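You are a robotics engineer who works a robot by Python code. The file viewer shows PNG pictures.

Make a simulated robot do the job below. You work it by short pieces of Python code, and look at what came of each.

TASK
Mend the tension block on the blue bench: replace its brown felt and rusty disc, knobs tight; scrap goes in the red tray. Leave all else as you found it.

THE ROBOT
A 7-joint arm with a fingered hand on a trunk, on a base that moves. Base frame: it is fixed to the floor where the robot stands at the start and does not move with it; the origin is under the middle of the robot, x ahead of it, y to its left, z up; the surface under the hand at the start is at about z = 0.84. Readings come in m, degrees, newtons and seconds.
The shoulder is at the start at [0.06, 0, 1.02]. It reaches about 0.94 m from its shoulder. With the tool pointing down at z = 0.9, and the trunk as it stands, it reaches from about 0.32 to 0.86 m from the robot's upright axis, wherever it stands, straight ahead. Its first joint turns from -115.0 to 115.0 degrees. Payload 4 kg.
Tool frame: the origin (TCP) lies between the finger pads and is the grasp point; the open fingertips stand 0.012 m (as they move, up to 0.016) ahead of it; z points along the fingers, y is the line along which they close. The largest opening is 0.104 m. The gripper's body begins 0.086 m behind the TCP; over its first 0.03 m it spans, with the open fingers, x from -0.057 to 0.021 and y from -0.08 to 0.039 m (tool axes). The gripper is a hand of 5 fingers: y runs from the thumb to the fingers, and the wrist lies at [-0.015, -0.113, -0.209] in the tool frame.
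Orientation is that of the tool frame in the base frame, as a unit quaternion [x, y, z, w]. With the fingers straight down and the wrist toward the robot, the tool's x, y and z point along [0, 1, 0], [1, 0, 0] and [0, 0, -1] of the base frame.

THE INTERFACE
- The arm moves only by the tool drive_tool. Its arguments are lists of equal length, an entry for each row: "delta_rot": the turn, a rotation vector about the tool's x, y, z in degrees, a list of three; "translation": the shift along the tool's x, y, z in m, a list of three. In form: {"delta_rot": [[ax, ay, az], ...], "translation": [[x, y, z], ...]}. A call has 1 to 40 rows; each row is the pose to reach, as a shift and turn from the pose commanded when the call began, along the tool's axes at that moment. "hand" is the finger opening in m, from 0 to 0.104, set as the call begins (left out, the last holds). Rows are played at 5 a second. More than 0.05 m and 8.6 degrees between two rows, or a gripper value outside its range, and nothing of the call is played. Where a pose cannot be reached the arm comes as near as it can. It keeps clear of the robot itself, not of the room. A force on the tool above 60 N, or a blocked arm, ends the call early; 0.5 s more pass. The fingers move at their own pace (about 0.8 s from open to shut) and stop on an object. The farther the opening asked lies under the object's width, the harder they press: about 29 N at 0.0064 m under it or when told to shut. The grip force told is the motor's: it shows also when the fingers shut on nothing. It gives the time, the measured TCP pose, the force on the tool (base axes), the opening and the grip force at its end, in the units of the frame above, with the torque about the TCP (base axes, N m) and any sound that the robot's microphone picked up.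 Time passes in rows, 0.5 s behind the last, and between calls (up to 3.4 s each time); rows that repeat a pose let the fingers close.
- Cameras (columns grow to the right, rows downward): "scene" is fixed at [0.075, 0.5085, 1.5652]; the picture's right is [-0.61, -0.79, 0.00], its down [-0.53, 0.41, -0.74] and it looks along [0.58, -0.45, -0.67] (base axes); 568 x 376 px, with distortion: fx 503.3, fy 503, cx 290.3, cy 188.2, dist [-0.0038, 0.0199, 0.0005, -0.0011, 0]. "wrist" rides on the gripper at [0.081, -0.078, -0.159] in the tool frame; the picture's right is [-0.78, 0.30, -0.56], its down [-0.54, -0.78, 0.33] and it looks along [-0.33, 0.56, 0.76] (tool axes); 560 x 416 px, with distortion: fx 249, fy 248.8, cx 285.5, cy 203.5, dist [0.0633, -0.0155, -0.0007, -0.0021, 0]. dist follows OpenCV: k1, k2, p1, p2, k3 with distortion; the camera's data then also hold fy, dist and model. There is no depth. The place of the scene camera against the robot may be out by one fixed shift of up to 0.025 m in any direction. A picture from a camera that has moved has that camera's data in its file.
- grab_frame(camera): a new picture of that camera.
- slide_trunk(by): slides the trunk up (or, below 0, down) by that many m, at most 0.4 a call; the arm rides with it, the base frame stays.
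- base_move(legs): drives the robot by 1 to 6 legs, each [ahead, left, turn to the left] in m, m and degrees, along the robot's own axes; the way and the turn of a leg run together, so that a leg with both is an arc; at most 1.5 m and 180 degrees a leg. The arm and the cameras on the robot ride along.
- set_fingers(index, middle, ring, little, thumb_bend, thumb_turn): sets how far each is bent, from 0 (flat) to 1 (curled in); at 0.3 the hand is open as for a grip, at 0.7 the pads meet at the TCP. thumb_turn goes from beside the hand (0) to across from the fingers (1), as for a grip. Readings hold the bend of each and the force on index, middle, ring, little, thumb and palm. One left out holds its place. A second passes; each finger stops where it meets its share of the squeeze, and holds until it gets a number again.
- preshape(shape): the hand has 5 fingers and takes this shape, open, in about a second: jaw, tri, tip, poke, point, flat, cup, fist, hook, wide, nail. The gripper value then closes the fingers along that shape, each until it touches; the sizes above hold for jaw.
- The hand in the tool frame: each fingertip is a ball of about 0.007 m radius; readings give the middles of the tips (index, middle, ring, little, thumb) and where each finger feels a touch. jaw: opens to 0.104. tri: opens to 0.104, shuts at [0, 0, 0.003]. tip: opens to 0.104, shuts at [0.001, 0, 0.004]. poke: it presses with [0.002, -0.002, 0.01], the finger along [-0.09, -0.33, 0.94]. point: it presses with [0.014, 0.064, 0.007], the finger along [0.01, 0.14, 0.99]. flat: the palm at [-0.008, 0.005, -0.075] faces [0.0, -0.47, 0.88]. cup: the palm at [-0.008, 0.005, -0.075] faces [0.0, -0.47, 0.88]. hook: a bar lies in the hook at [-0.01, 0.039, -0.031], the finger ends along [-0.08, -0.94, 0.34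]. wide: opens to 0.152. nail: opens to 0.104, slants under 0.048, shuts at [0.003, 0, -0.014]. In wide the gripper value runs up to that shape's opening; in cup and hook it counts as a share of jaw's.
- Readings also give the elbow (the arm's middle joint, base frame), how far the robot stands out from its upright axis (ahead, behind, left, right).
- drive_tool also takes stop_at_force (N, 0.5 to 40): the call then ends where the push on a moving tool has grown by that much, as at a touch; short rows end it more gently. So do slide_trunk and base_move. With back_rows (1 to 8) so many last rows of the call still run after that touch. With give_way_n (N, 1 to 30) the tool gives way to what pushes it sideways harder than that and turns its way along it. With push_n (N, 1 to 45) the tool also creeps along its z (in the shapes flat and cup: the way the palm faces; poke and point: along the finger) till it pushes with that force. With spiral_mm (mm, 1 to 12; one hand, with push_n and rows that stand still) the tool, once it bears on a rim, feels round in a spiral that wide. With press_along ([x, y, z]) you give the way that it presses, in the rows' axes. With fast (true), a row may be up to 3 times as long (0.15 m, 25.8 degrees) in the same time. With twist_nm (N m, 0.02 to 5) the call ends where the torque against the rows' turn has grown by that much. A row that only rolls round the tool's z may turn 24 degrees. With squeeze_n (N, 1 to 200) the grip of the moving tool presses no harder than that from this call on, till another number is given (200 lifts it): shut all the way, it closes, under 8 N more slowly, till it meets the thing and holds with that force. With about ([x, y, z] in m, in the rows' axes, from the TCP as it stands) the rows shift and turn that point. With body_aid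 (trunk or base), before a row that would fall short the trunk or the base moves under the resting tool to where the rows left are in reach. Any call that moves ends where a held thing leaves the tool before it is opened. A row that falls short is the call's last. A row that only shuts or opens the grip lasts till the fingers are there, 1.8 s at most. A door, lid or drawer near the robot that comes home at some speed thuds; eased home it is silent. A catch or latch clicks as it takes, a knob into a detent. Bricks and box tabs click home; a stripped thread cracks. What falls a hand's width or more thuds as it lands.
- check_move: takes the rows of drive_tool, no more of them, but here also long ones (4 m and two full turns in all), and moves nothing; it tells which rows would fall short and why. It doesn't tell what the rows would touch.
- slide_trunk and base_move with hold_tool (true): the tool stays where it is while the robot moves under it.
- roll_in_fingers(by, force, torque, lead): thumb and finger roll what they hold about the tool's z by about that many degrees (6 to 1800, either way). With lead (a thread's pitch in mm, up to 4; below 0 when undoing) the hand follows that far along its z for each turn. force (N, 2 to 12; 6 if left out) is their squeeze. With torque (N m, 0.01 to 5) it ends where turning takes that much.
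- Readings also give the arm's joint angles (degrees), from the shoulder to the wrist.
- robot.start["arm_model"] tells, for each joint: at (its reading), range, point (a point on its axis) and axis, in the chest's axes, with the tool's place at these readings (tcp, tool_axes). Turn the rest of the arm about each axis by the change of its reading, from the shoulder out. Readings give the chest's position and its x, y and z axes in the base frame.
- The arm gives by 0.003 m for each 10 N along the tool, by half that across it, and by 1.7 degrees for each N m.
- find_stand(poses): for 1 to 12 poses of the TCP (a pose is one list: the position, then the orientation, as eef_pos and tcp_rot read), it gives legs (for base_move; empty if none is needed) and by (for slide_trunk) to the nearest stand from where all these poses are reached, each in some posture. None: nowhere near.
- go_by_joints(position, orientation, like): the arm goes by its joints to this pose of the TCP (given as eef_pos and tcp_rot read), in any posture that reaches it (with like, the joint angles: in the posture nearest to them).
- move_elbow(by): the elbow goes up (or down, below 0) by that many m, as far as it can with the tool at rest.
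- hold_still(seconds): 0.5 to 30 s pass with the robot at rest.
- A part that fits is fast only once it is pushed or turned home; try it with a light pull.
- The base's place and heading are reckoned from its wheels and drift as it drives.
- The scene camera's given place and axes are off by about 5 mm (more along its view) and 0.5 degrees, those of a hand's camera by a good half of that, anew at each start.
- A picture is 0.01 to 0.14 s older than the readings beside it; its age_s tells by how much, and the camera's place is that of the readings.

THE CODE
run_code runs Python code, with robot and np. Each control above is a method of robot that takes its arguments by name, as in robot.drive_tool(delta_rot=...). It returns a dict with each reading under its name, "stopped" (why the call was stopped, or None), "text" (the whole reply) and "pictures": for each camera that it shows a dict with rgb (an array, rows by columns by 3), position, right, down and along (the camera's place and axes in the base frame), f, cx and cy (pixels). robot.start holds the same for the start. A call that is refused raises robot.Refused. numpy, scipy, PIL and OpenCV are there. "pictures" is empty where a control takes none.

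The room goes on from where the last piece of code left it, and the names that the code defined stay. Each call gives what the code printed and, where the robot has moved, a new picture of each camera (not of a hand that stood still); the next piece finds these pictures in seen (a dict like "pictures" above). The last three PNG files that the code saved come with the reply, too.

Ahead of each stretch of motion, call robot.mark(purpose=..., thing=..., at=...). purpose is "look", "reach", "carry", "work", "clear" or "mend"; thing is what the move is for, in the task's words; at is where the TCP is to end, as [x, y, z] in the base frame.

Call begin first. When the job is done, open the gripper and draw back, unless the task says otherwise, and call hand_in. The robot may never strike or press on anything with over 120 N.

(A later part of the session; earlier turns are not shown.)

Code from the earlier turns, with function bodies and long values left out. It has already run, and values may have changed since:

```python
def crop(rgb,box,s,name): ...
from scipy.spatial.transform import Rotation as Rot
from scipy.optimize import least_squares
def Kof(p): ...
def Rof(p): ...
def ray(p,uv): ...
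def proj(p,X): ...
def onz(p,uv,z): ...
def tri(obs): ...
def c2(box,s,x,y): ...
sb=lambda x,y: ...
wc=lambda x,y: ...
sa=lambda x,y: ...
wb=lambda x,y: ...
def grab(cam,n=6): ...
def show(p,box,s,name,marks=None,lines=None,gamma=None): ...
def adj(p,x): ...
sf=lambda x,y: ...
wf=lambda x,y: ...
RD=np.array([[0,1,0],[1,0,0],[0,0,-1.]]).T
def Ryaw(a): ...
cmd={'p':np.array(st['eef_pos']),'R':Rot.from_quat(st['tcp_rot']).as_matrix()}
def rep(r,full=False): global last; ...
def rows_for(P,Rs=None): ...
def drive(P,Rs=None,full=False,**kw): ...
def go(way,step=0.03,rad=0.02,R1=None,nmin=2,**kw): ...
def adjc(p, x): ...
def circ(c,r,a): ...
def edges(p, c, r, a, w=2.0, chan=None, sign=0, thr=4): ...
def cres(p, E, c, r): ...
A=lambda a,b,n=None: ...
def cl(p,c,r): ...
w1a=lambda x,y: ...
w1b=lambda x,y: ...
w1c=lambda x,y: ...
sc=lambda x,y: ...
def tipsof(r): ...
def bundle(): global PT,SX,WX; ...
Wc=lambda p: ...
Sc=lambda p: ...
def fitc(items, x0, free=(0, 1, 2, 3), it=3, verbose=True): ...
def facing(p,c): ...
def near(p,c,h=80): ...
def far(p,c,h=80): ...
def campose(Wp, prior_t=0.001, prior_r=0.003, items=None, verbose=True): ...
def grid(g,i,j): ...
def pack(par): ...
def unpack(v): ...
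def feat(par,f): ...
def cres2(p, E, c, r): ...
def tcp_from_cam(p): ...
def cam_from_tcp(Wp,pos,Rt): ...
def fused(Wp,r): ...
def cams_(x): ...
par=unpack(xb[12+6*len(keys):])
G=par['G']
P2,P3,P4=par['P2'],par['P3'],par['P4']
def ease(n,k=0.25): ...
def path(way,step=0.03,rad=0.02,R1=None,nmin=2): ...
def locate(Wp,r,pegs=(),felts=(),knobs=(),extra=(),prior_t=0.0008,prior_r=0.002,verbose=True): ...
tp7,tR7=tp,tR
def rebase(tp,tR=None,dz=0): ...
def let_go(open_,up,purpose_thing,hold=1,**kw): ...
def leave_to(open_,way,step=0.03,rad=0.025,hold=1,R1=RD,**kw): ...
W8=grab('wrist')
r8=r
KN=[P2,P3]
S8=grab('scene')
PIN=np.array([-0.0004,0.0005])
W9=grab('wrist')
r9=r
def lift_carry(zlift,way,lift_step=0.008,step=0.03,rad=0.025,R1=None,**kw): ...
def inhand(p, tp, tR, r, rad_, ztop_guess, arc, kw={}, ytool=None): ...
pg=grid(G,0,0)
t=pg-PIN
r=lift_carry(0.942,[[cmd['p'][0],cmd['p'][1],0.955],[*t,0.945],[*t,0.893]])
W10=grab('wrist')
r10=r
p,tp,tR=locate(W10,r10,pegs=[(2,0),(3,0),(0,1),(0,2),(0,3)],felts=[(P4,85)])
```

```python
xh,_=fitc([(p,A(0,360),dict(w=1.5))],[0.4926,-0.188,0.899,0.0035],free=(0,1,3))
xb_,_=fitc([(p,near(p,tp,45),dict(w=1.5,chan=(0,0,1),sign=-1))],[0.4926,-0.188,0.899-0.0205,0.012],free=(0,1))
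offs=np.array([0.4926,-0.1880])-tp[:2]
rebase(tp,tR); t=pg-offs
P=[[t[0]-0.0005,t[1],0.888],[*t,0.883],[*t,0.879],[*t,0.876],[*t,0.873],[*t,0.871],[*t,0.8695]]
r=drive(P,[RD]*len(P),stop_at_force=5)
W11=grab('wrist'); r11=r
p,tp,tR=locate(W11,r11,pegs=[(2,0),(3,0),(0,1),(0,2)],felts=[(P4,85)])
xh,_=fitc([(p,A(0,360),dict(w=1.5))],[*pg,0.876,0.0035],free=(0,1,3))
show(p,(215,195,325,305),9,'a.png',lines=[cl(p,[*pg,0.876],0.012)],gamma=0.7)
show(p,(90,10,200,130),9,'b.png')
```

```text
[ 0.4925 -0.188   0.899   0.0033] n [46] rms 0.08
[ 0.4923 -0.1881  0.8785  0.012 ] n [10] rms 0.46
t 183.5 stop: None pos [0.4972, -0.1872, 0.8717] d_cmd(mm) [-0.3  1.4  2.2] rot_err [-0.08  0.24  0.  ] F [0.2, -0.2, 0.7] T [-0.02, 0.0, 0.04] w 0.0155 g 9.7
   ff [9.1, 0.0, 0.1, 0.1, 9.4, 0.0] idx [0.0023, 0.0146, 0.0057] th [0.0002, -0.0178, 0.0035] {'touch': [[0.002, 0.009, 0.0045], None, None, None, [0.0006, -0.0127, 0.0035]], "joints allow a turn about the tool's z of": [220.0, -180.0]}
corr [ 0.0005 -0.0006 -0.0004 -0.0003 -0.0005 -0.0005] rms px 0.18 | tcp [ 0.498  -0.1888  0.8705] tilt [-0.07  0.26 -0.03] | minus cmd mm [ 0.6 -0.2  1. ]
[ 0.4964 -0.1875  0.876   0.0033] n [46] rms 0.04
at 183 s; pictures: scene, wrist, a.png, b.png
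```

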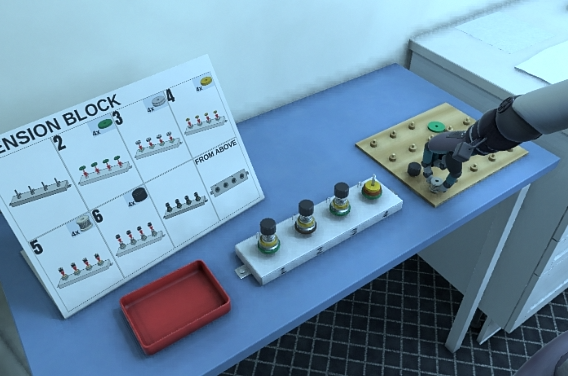

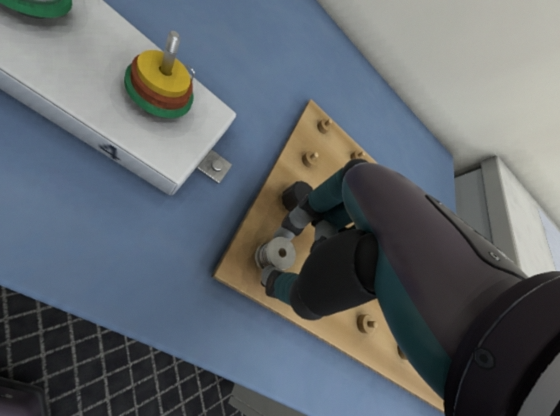

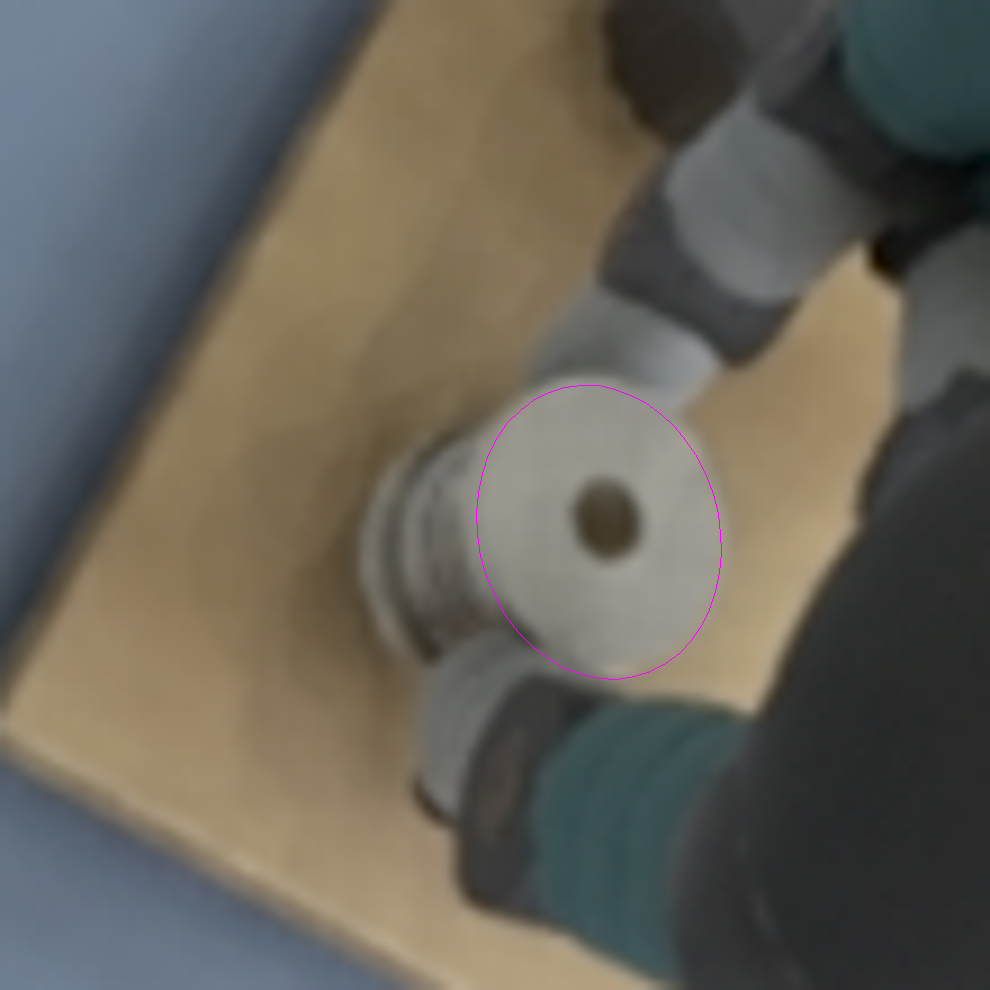

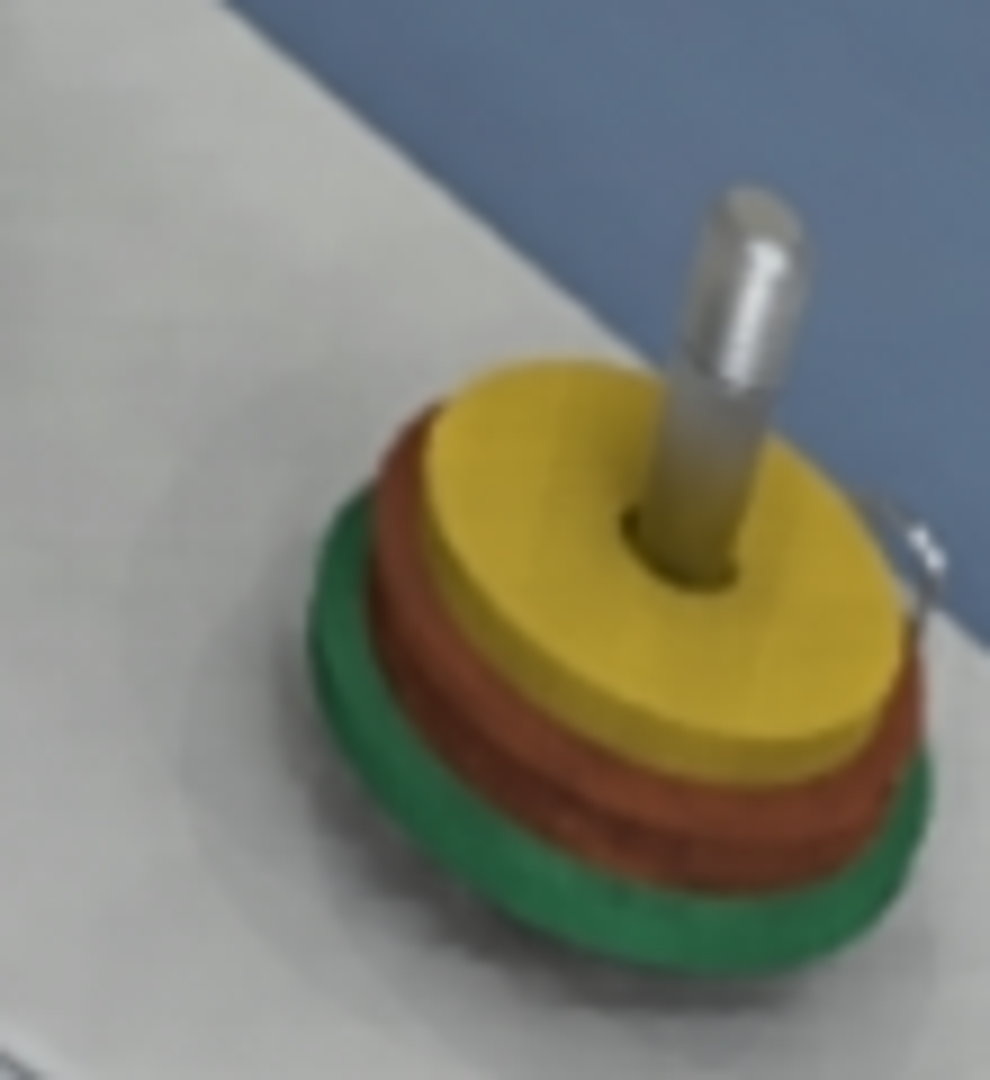

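```python
def est(tp,r): return np.array([tp[0],tp[1],0.65*tp[2]+0.35*r['eef_pos'][2]])
rebase(est(tp,r),tR); c=cmd['p']
PIN=np.array([-0.0008,0.0005]); t=P4-PIN
robot.mark(purpose='reach',thing='yellow washer of post 4',at=[float(t[0]),float(t[1]),0.898])
r=leave_to(0.044,[[c[0],c[1],0.925],[*t,0.94],[*t,0.899]],hold=2)
W12=grab('wrist'); r12=r
B4=dict(pegs=[(0,1)],felts=[(P2,80),(P3,80),(P4,60)],knobs=KN)
p,tp,tR=locate(W12,r12,**B4)
x,_=fitc([(p,A(0,360),dict(w=2))],[*P4,0.895,0.0145],free=(0,1))
show(p,(215,195,325,305),9,'a.png',marks=proj(p,tp+np.array(r['fingertips'])[[0,4]]@tR.T),gamma=0.7)
S12=grab('scene'); show(Sc(S12),(345,135,455,215),10,'b.png',gamma=0.8)
```

```text
t 187.3 stop: None pos [0.5538, -0.0593, 0.8985] d_cmd(mm) [ 0.4  0.6 -0.5] rot_err [-0.16 -0.32 -0.16] F [0.1, -0.3, -1.0] T [0.02, 0.03, 0.02] w 0.0444 g 0.1
   ff [0.0, 0.0, 0.1, 0.1, 0.0, 0.1] idx [0.001, 0.0297, 0.0039] th [0.0004, -0.0313, 0.0033] {"joints allow a turn about the tool's z of": [200.0, -190.0]}
corr [-0.0002 -0.0001 -0.0004  0.0005  0.0007  0.0011] rms px 0.29 | tcp [ 0.5533 -0.0589  0.8981] tilt [-0.06 -0.28 -0.05] | minus cmd mm [-0.1  1.  -0.9]
[ 0.5526 -0.0593  0.895   0.0145] n [35] rms 0.49
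at 187 s; pictures: scene, wrist, a.png, b.png
```

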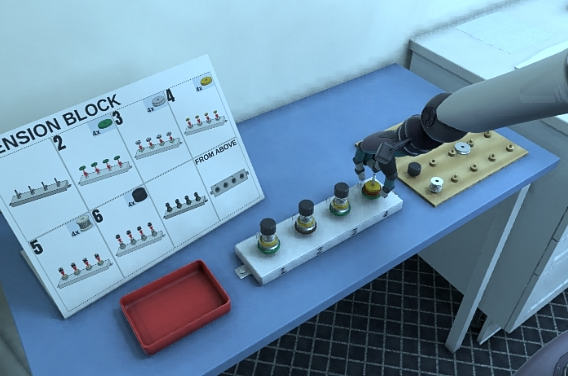

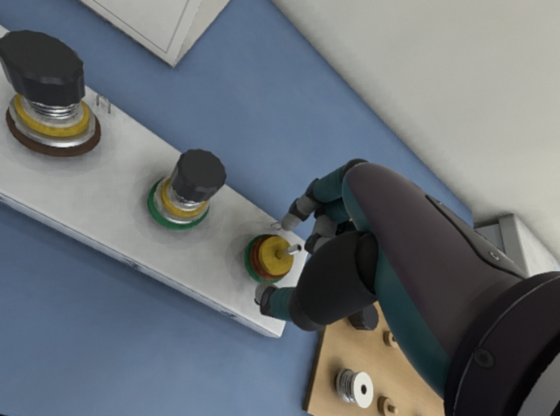

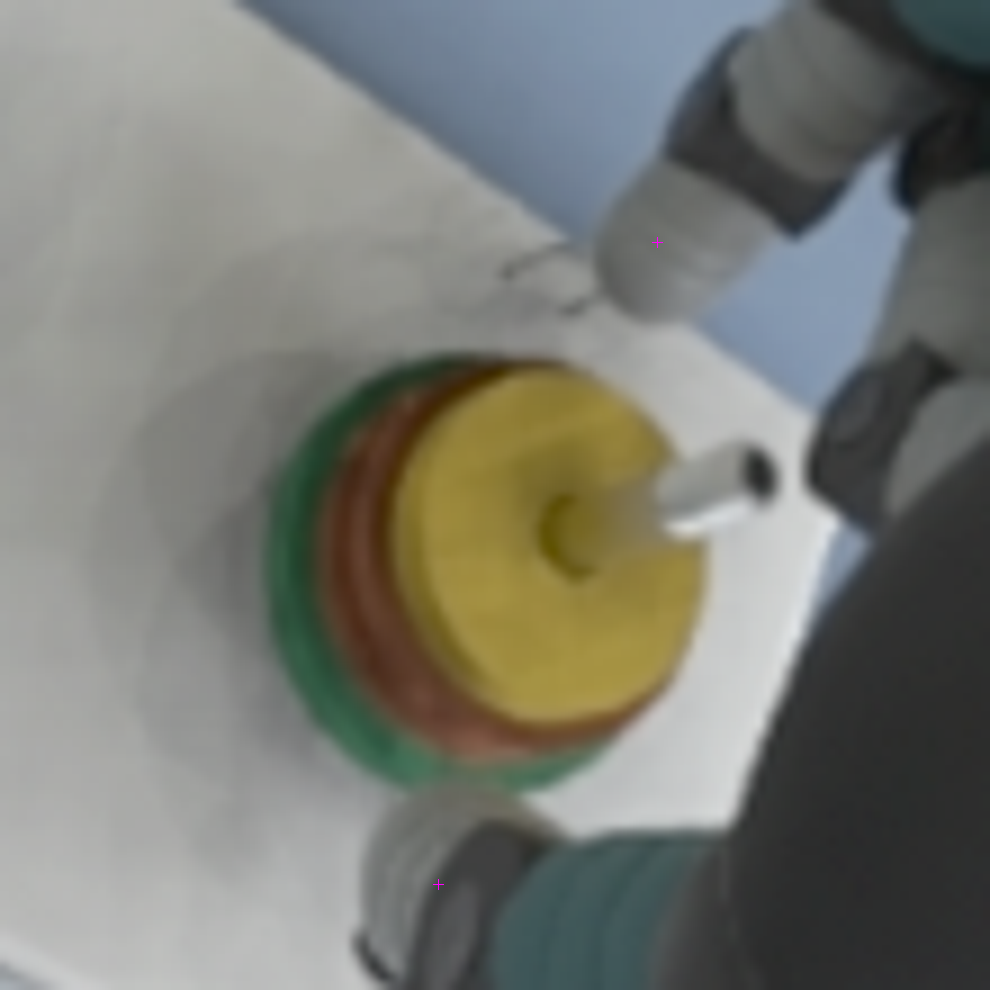

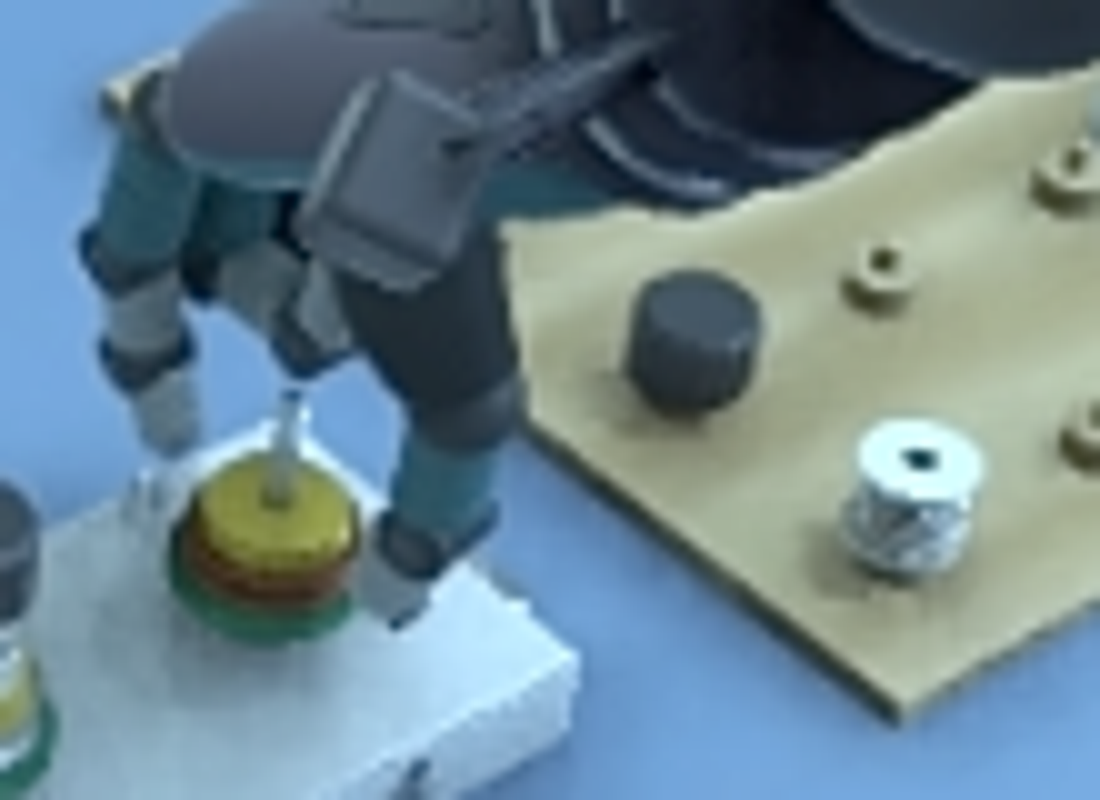

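```python
rebase(est(tp,r),tR)
t=[*(P4-PIN),0.8981]
r=drive([t]*5,[RD]*5,hand=0.0,squeeze_n=8)
W13=grab('wrist'); r13=r
p,tp,tR=locate(W13,r13,**B4)
print([None if q is None else tp+tR@np.array(q) for q in r.get('touch',[])])
x,_=fitc([(p,A(0,360),dict(w=2))],[*P4,0.895,0.0145],free=(0,1))
show(p,(225,205,315,295),11,'a.png',gamma=0.7)
S13=grab('scene'); show(Sc(S13),(345,155,405,215),16,'b.png',gamma=0.8)
```

```text
t 188.9 stop: None pos [0.5542, -0.0598, 0.8983] d_cmd(mm) [0.8 0.1 0.2] rot_err [0.24 0.08 0.  ] F [0.1, 0.2, 1.3] T [-0.01, -0.03, 0.01] w 0.0246 g 8.3
   ff [6.5, 0.1, 0.0, 0.0, 5.6, 0.1] idx [0.0007, 0.0159, 0.0038] th [0.0001, -0.0205, 0.0028] {'mean force': [0.17, 0.09, 0.78], 'touch': [[0.0002, 0.0128, 0.0053], None, None, None, [-0.0002, -0.0152, 0.0031]], "joints allow a turn about the tool's z of": [200.0, -190.0]}
corr [ 0.0002 -0.     -0.0005  0.0001 -0.0003  0.0006] rms px 0.31 | tcp [ 0.5538 -0.0595  0.8978] tilt [0.23 0.11 0.02] | minus cmd mm [ 0.4  0.4 -0.3]
[array([ 0.5666, -0.0593,  0.8925]), None, None, None, array([ 0.5386, -0.0597,  0.8947])]
[ 0.5527 -0.0601  0.895   0.0145] n [31] rms 0.61
at 189 s; pictures: scene, wrist, a.png, b.png
```

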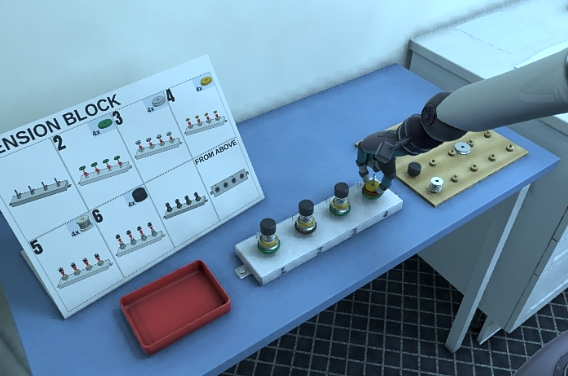

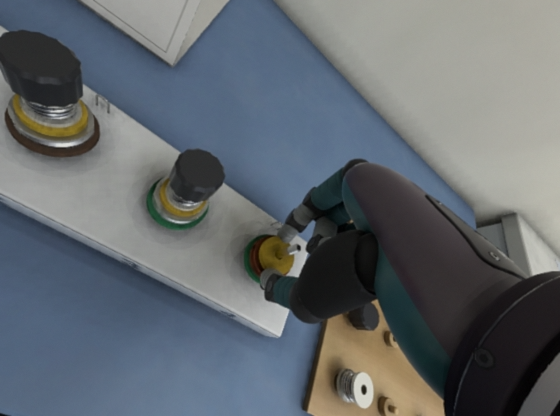

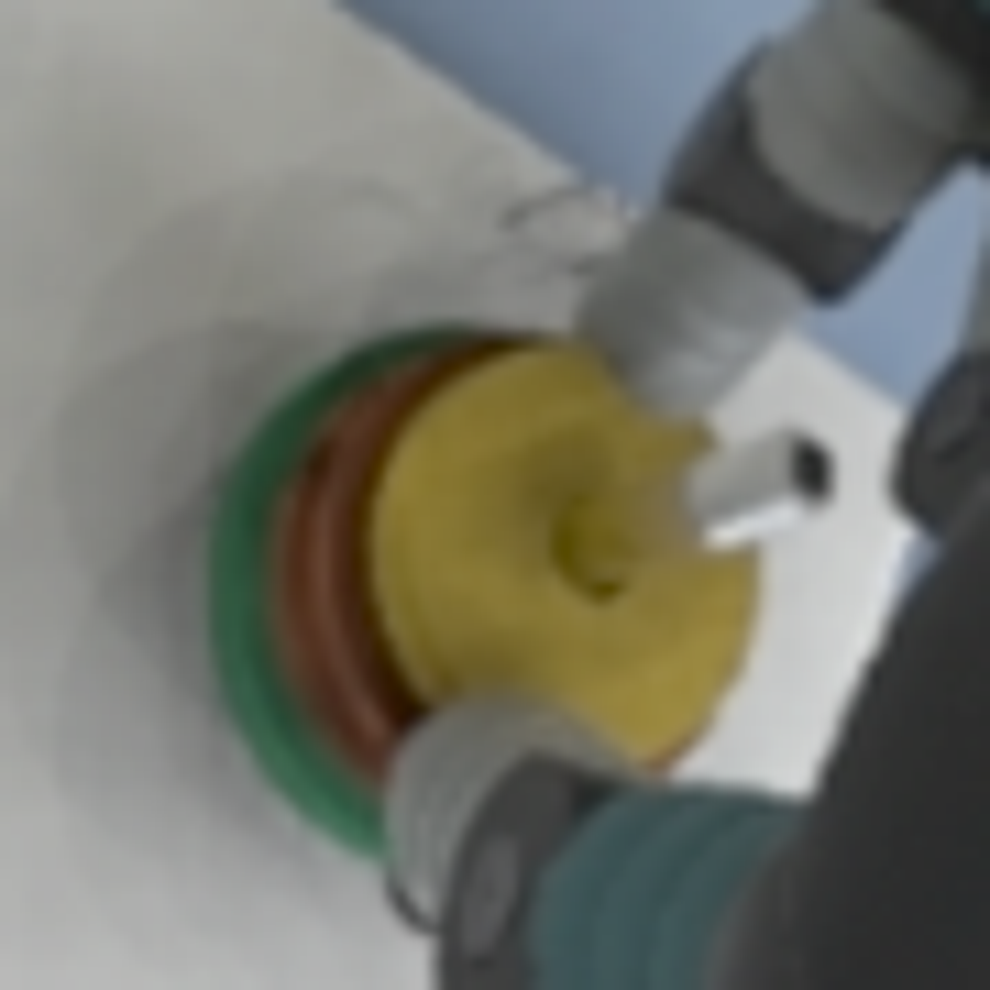

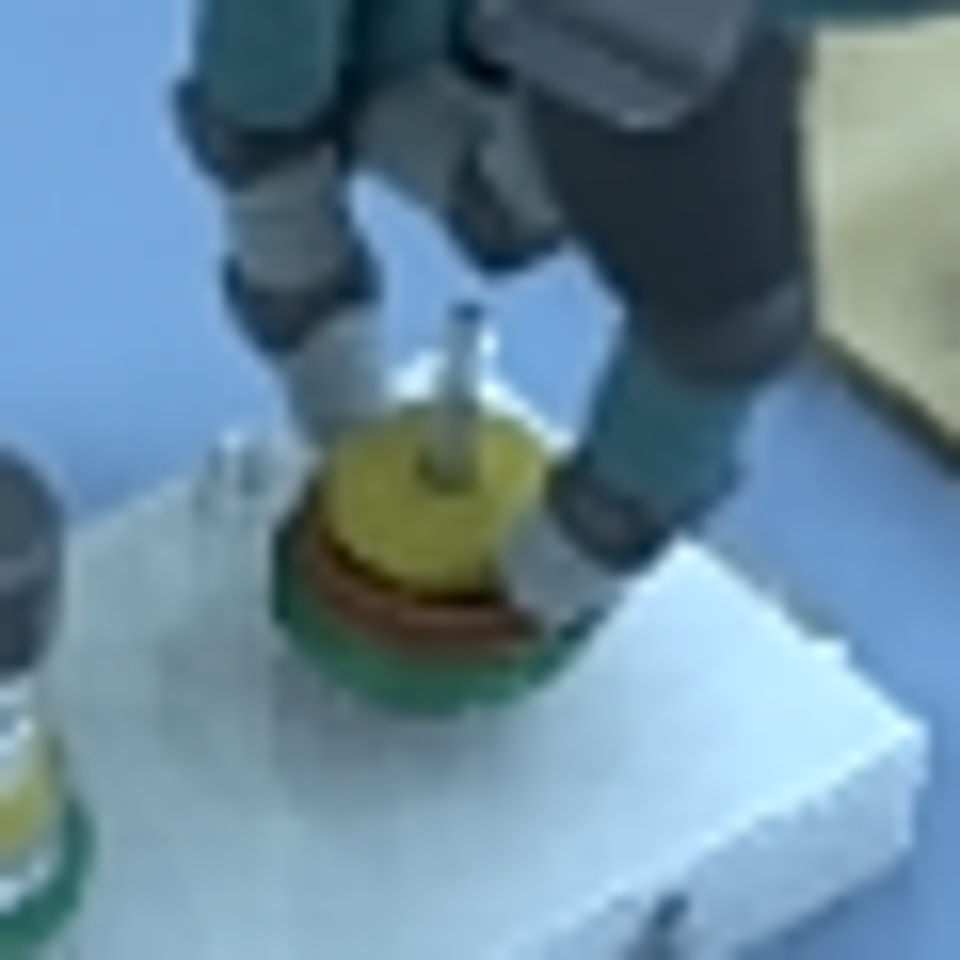

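```python
def tilted(p,c,tilt):
    # camera as seen from a frame in which the tilted part is level (turn about c)
    R=Rot.from_rotvec([tilt[0],tilt[1],0]).as_matrix().T; q=dict(p); q['position']=np.array(c)+R@(np.array(p['position'])-np.array(c))
    for k in('right','down','along'): q[k]=R@np.array(p[k])
    return q
def fit5(items,x0,prior=None,it=3):
    # items: (cam,dz,r,angles,kw); x=(cx,cy,cz,tx,ty)
    x=np.array(x0,float)
    for i in range(it):
        Es=[edges(tilted(p,x[:3],x[3:]),x[:3]+[0,0,dz],r_,a,**{**kw,'w':kw.get('w',2.0) if i==0 else 1.0}) for p,dz,r_,a,kw in items]
        def f(y):
            out=[cres2(tilted(p,y[:3],y[3:]),E,y[:3]+[0,0,dz],r_)/0.3 for (p,dz,r_,a,kw),E in zip(items,Es) if len(E)]
            if prior is not None: out.append((y-np.array(x0))/np.array(prior))
            return np.concatenate(out)
        o=least_squares(f,x,loss='soft_l1',x_scale=[1e-3]*3+[0.02]*2); x=o.x
    print('centre',x[:3],'tilt deg',np.degrees(x[3:]).round(1),'n',[len(E) for E in Es],'rms',(0.3*np.sqrt(np.mean(o.fun**2))).round(2))
    return x
def outline(p,x,parts): return [proj(tilted(p,x[:3],x[3:]),circ(x[:3]+[0,0,dz],r_,a)) for dz,r_,a in parts]
YO=dict(chan=(0.3,0.7,-1),sign=-1)
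fa=facing(p,P4); print(fa)
x=fit5([(p,0,0.0145,A(205,335),YO),(p,0,0.0145,A(25,70),YO),(p,-0.005,0.0145,A(80,150),YO),(Sc(S13),0,0.0145,A(215,340),YO),(Sc(S13),-0.005,0.0145,A(70,150),YO)],[*P4,0.896,0,0],prior=[0.0004,0.0004,0.003,0.2,0.2])
show(p,(225,205,315,295),11,'a.png',lines=outline(p,x,[(0,0.0145,A(0,360)),(-0.005,0.0145,A(60,200)),(0,0.0033,A(0,360))]),gamma=0.7)
```

```text
132.9523607871126
centre [ 0.5522 -0.059   0.8966] tilt deg [0.5 2.2] n [13, 6, 9, 14, 11] rms 0.34
at 189 s; pictures: a.png
```

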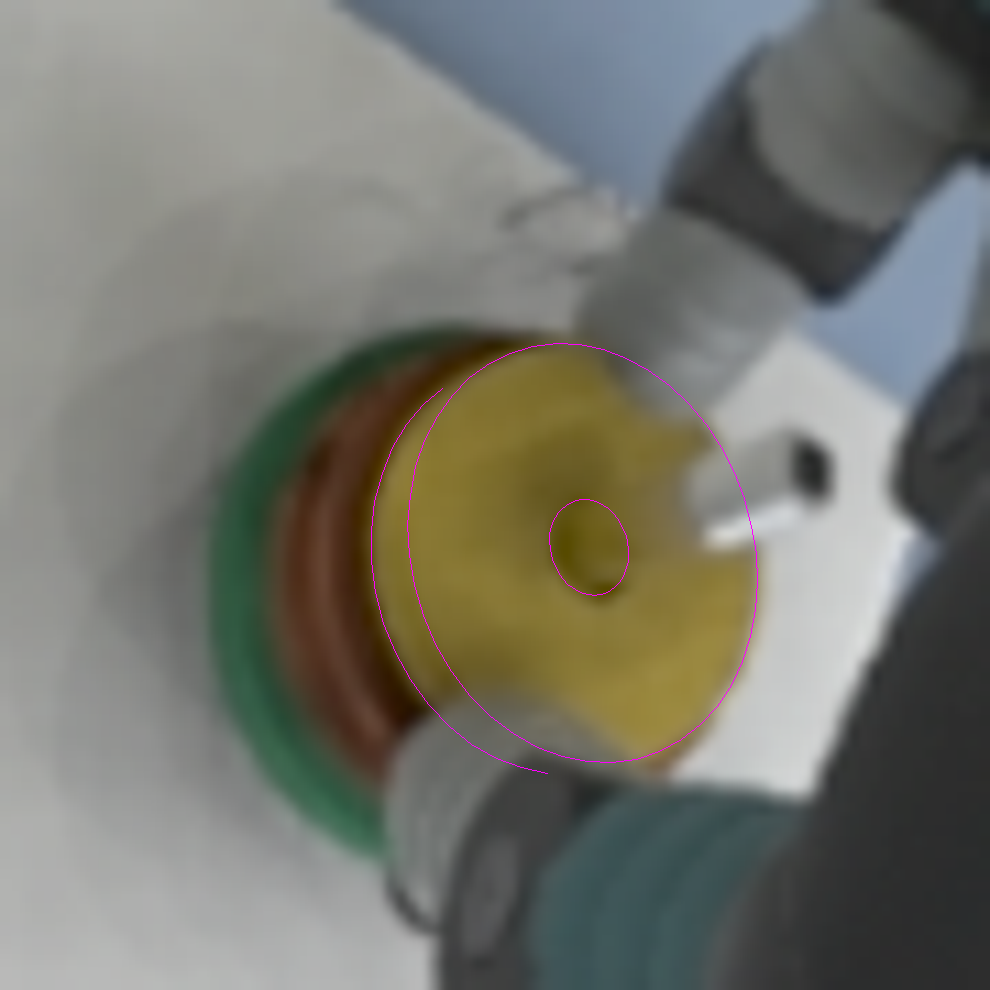

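```python
pg=grid(G,1,1); offs=x[:2]-tp[:2]; print(offs, x[2]-tp[2])
rebase(est(tp,r),tR); t=pg-offs
robot.mark(purpose='carry',thing='yellow washer of post 4',at=[float(t[0]),float(t[1]),0.862])
r=lift_carry(0.932,[[cmd['p'][0],cmd['p'][1],0.945],[*t,0.925],[*t,0.882]],R1=RD)
W14=grab('wrist'); r14=r
p,tp,tR=locate(W14,r14,pegs=[(2,0),(3,0),(0,1),(0,2),(0,3),(2,1),(3,1)],felts=[(P4,85)])
inhand(p,tp,tR,r,0.0033,tp[2]-0.0012,A(0,360),dict(w=2.0))
print(pg)
show(p,(215,195,325,305),9,'a.png',lines=[cl(p,[*pg,par['zc']],par['rc'])],gamma=0.7)
```

```text
[-0.0016  0.0005] -0.0012236577731904452
t 193.2 stop: None pos [0.555, -0.2526, 0.8828] d_cmd(mm) [-1.2 -1.2  0.8] rot_err [ 0.   -0.16 -0.16] F [0.0, -0.2, 0.1] T [-0.01, 0.03, -0.02] w 0.023 g 7.8
   ff [7.2, 0.1, 0.0, 0.0, 7.1, 0.1] idx [0.0007, 0.0159, 0.0038] th [0.0001, -0.0193, 0.0031] {'touch': [[0.0016, 0.0129, 0.0038], None, None, None, [0.0004, -0.0136, 0.0031]], "joints allow a turn about the tool's z of": [180.0, -130.0]}
corr [ 0.     -0.0015  0.0001  0.002  -0.0003  0.0023] rms px 0.22 | tcp [ 0.5561 -0.2531  0.8829] tilt [ 0.07 -0.15  0.05] | minus cmd mm [-0.2 -1.7  0.9]
touch mid [ 0.001  -0.0003  0.0034] tips mid [ 0.0004 -0.0017  0.0034]
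   tool [ 0.     -0.0005  0.0032] base [ 0.5555 -0.2531  0.8797]
   tool [ 0.0005 -0.001   0.0022] base [ 0.5551 -0.2526  0.8807]
   tool [ 0.001  -0.0014  0.0012] base [ 0.5546 -0.2521  0.8817]
   tool [ 0.0015 -0.0019  0.0002] base [ 0.5541 -0.2516  0.8827]
   tool [ 0.002  -0.0024 -0.0008] base [ 0.5537 -0.2511  0.8837]
[ 0.5546 -0.2509]
at 193 s; pictures: scene, wrist, a.png
```

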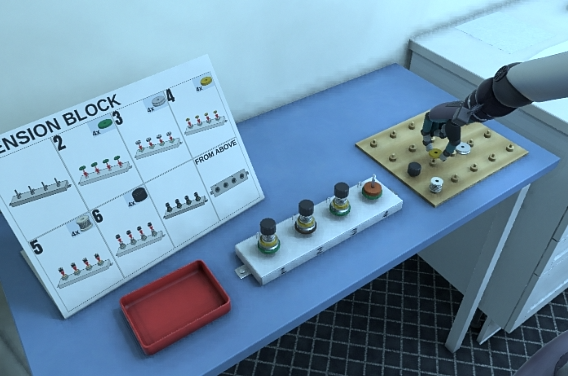

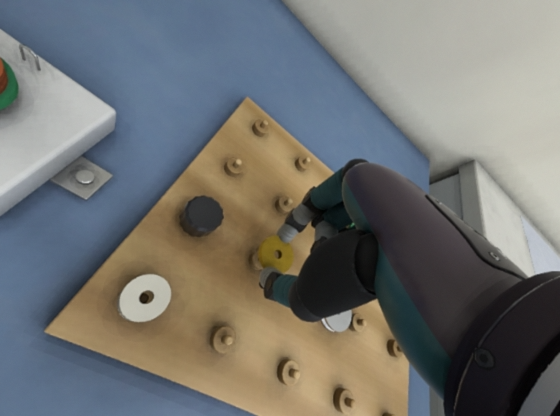

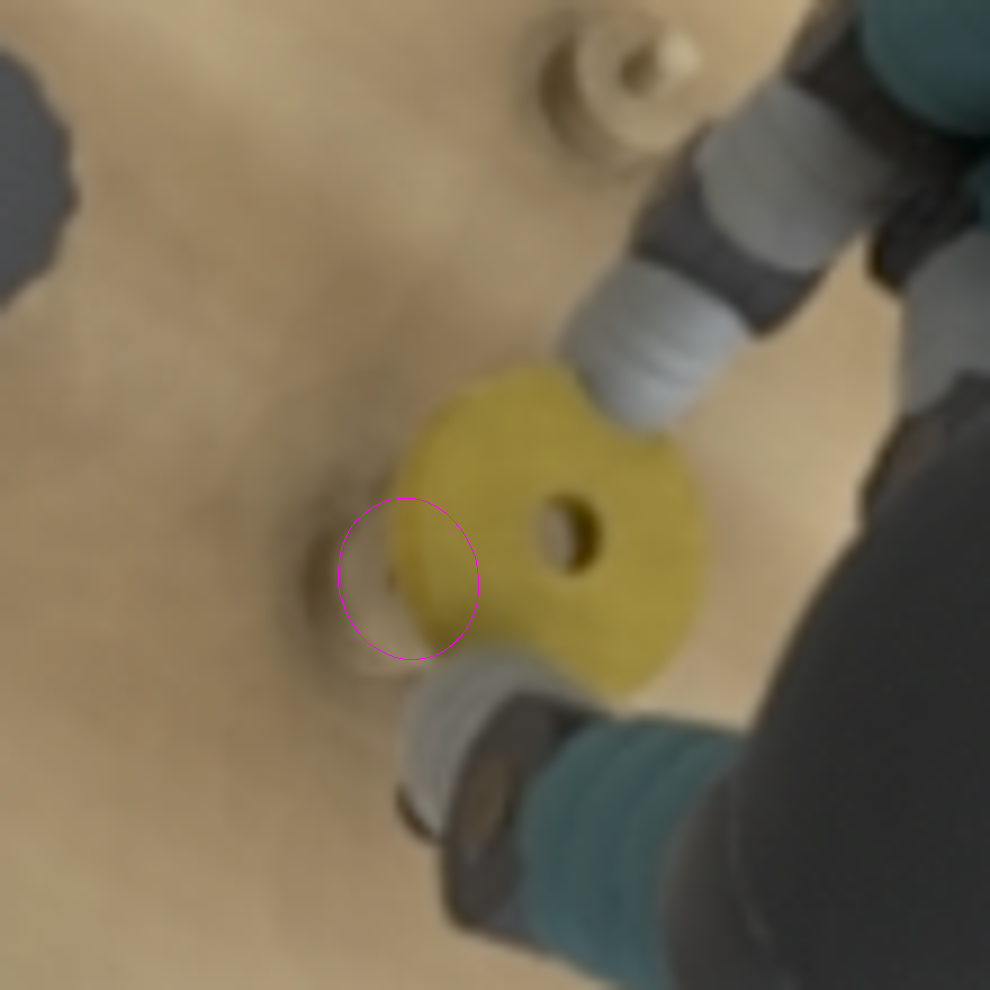

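```python
def descend(t,zs,**kw):
    c=cmd['p']; P=[[*t,z] for z in zs]; P[0]=[*(0.75*np.array(t)+0.25*c[:2]),zs[0]]
    return drive(P,[RD]*len(P),**kw)
offs=np.array([0.5547,-0.2522])-tp[:2]
rebase(est(tp,r),tR); t=pg-offs
r=descend(t,[0.878,0.874,0.871,0.868,0.865,0.863,0.8615],stop_at_force=5)
W15=grab('wrist'); r15=r
p,tp,tR=locate(W15,r15,pegs=[(2,0),(3,0),(0,1),(0,2),(0,3),(2,1),(3,1)])
show(p,(215,195,325,305),9,'a.png',lines=[cl(p,[*pg,0.8605],0.0145)],gamma=0.7)
S15=grab('scene'); ps=Sc(S15)
show(ps,(350,160,400,215),18,'b.png',lines=[proj(ps,circ([*P4,z],r_,near(ps,P4,100))) for z,r_ in[(0.890,0.0172),(0.881,0.0172),(0.876,0.02)]],gamma=0.8)
tray=[c2((90,245),6,*q) for q in[(178,335),(660,85),(843,325),(340,612)]]
for z in(0.862,0.868): print([onz(ps,q,z) for q in tray])
print(onz(ps,c2((90,245),6,362,660),0.8405))
```

```text
t 194.8 stop: None pos [0.5559, -0.2514, 0.8636] d_cmd(mm) [-0.1  0.4  2.1] rot_err [-0.08 -0.08 -0.16] F [-0.6, -0.2, 2.6] T [-0.01, -0.02, 0.0] w 0.0232 g 7.7
   ff [7.3, 0.0, 0.1, 0.0, 7.5, 0.0] idx [0.0007, 0.0159, 0.0038] th [0.0001, -0.0193, 0.0031] {'touch': [[0.0012, 0.0122, 0.004], None, None, None, [0.0012, -0.014, 0.0027]], "joints allow a turn about the tool's z of": [190.0, -150.0]}
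corr [ 0.0001 -0.0009 -0.0002  0.0029 -0.001   0.0023] rms px 0.24 | tcp [ 0.5566 -0.2519  0.8628] tilt [ 0.05 -0.16  0.04] | minus cmd mm [ 0.6 -0.1  1.3]
[array([0.6265, 0.4359, 0.862 ]), array([0.6226, 0.2886, 0.862 ]), array([0.519 , 0.2917, 0.862 ]), array([0.5235, 0.4379, 0.862 ])]
[array([0.6217, 0.4365, 0.868 ]), array([0.6178, 0.2906, 0.868 ]), array([0.5151, 0.2936, 0.868 ]), array([0.5196, 0.4386, 0.868 ])]
[0.5216 0.4372 0.8405]
at 195 s; pictures: scene, wrist, a.png, b.png
```

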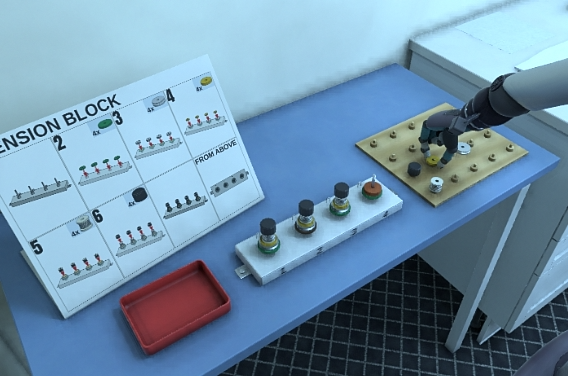

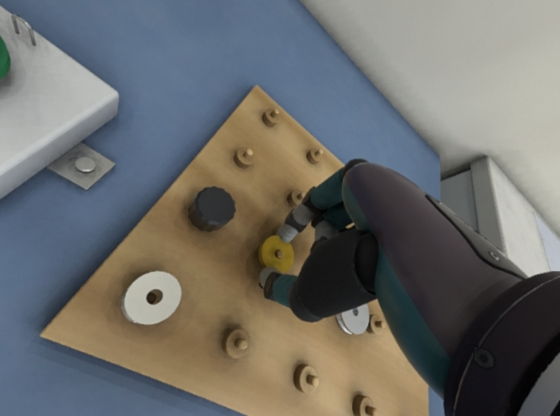

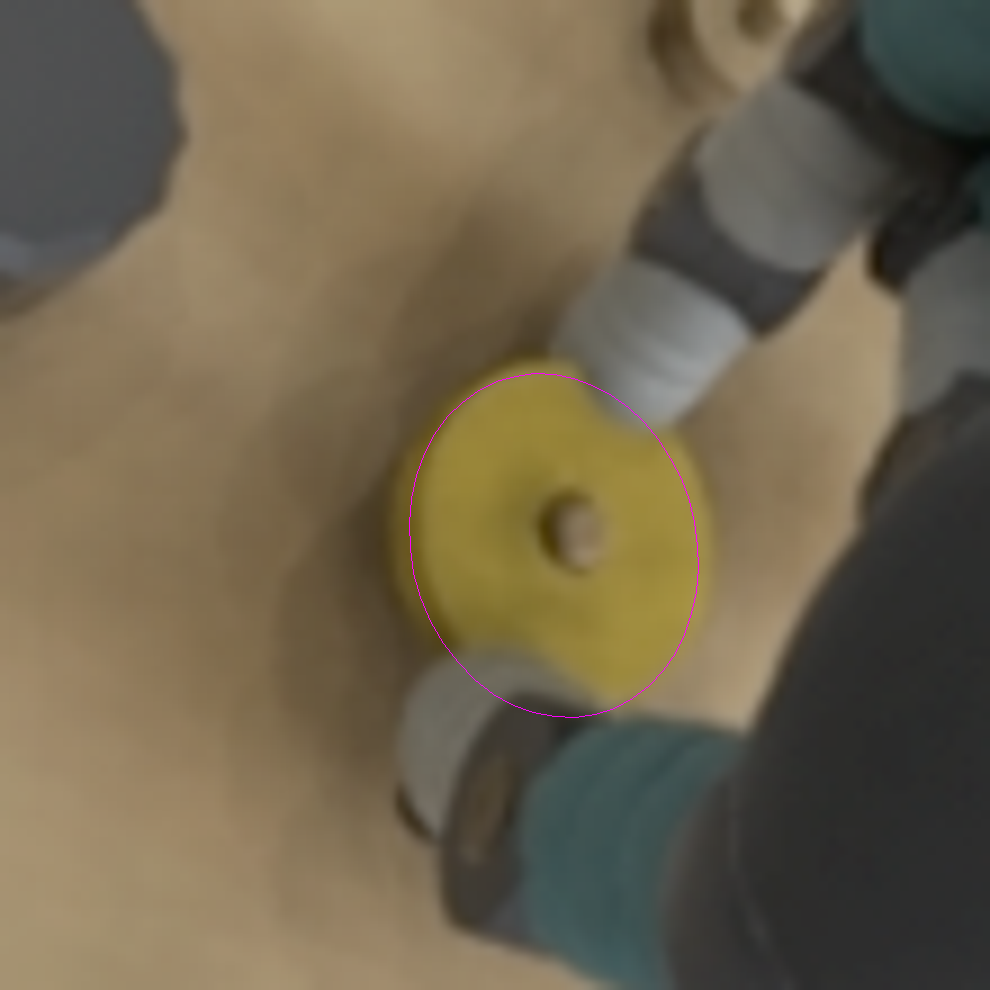

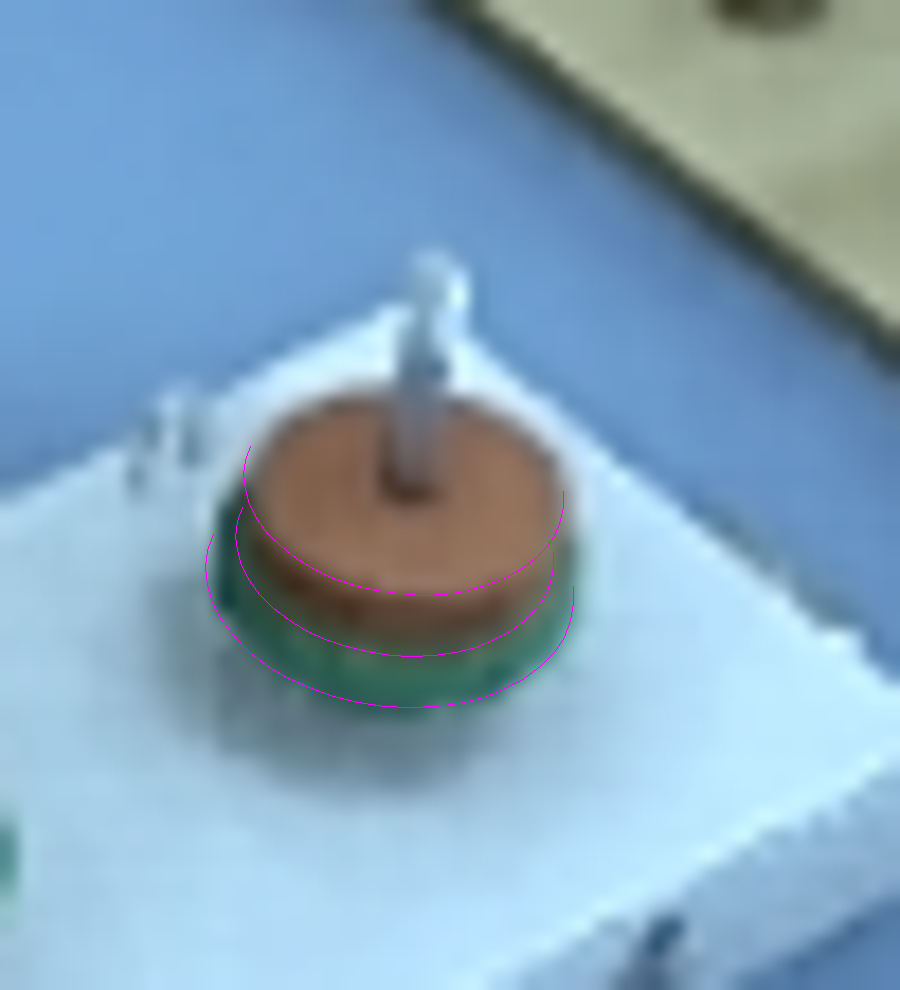

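```python
print('sheet',[onz(ps,q,0.8405) for q in[(65,319),(265,199)]])
rebase(est(tp,r),tR,-0.0006); c=cmd['p']; t=P4-PIN
robot.mark(purpose='reach',thing='rusty disc',at=[float(t[0]),float(t[1]),0.890])
r=leave_to(0.048,[[c[0],c[1],0.915],[*t,0.935],[*t,0.8905]],hold=2)
W16=grab('wrist'); r16=r
p,tp,tR=locate(W16,r16,**B4)
x,_=fitc([(p,A(0,360),dict(w=2))],[*P4,0.890,0.0172],free=(0,1))
show(p,(215,195,325,305),9,'a.png',marks=proj(p,tp+np.array(r['fingertips'])[[0,4]]@tR.T),gamma=0.7)
```

```text
sheet [array([0.6637, 0.5179, 0.8405]), array([0.6947, 0.0971, 0.8405])]
t 199.5 stop: None pos [0.5523, -0.0588, 0.8897] d_cmd(mm) [-1.1  1.1 -0.8] rot_err [-0.41  0.24 -0.16] F [0.7, -1.4, 0.4] T [0.04, 0.04, 0.01] w 0.0474 g 0.1
   ff [0.0, 1.7, 0.0, 0.0, 0.1, 0.1] idx [-0.0001, 0.0309, 0.0044] th [0.0004, -0.0325, 0.0027] {'touch': [None, [-0.0031, 0.0022, -0.0304], None, None, None], "joints allow a turn about the tool's z of": [200.0, -190.0]}
corr [ 0.0001  0.0001 -0.0007 -0.0001 -0.0006  0.0015] rms px 0.36 | tcp [ 0.5525 -0.0589  0.8886] tilt [-0.38  0.17 -0.01] | minus cmd mm [-0.8  1.  -1.9]
[ 0.552  -0.0591  0.89    0.0172] n [41] rms 0.42
at 199 s; pictures: scene, wrist, a.png
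```

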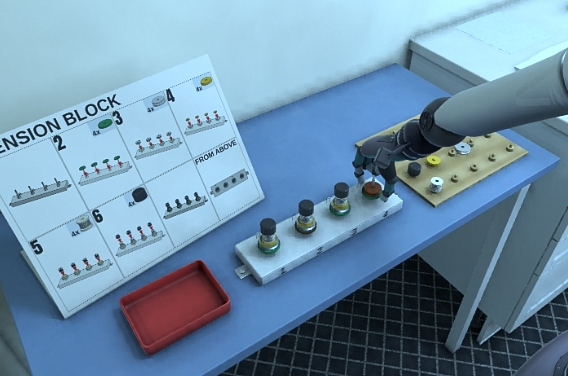

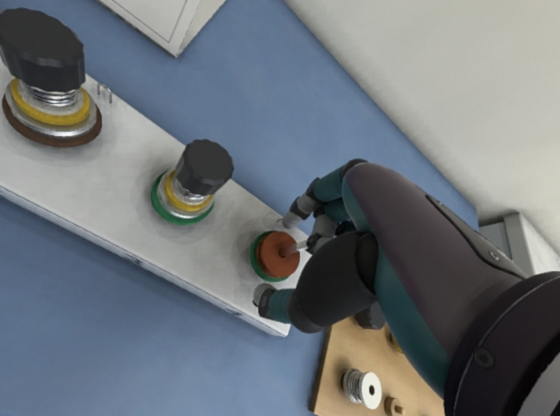

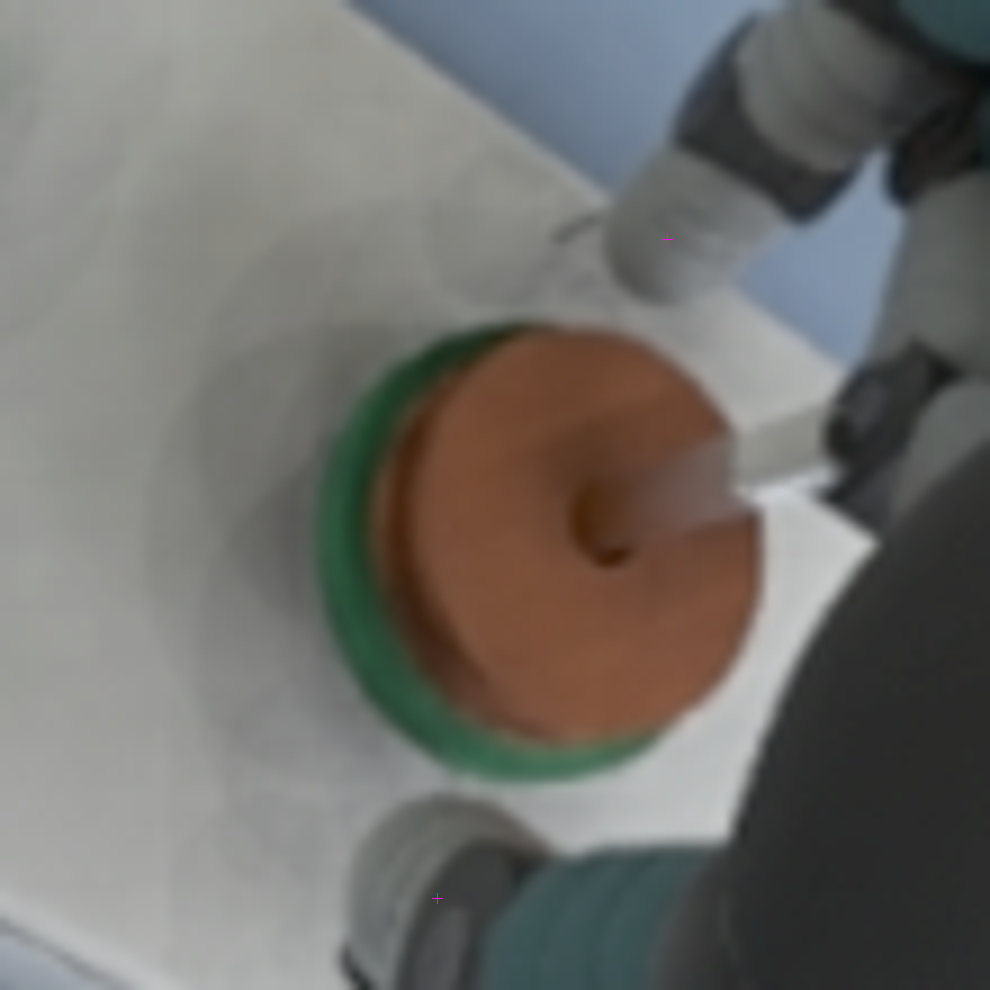

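```python
rebase(est(tp,r),tR)
t=[*(P4-PIN-[0,0.0003]),0.8903]
r=drive([t]*5,[RD]*5,hand=0.0,squeeze_n=8)
W17=grab('wrist'); r17=r
p,tp,tR=locate(W17,r17,**B4)
print([None if q is None else tp+tR@np.array(q) for q in r.get('touch',[])])
show(p,(225,205,315,295),11,'a.png',gamma=0.7)
S17=grab('scene'); show(Sc(S17),(345,155,405,215),16,'b.png',gamma=0.8)
```

```text
t 201.1 stop: None pos [0.5528, -0.0609, 0.8901] d_cmd(mm) [-0.6 -0.7 -0.2] rot_err [-0.08 -0.08 -0.16] F [1.3, 0.1, 0.0] T [-0.01, -0.03, 0.03] w 0.0271 g 8.0
   ff [8.4, 0.0, 0.0, 0.0, 7.0, 0.1] idx [-0.0003, 0.0195, 0.0046] th [0.0003, -0.0222, 0.0025] {'mean force': [1.24, 0.07, 0.41], 'touch': [[0.0016, 0.0151, 0.0056], None, None, None, [0.0003, -0.0178, 0.0032]], "joints allow a turn about the tool's z of": [200.0, -190.0]}
corr [ 0.0006  0.0007 -0.0001  0.0002  0.0001  0.003 ] rms px 0.37 | tcp [ 0.5539 -0.06    0.8893] tilt [-0.   -0.04  0.01] | minus cmd mm [ 0.6  0.2 -1. ]
[array([ 0.569 , -0.0584,  0.8837]), None, None, None, array([ 0.5361, -0.0597,  0.886 ])]
at 201 s; pictures: scene, wrist, a.png, b.png
```

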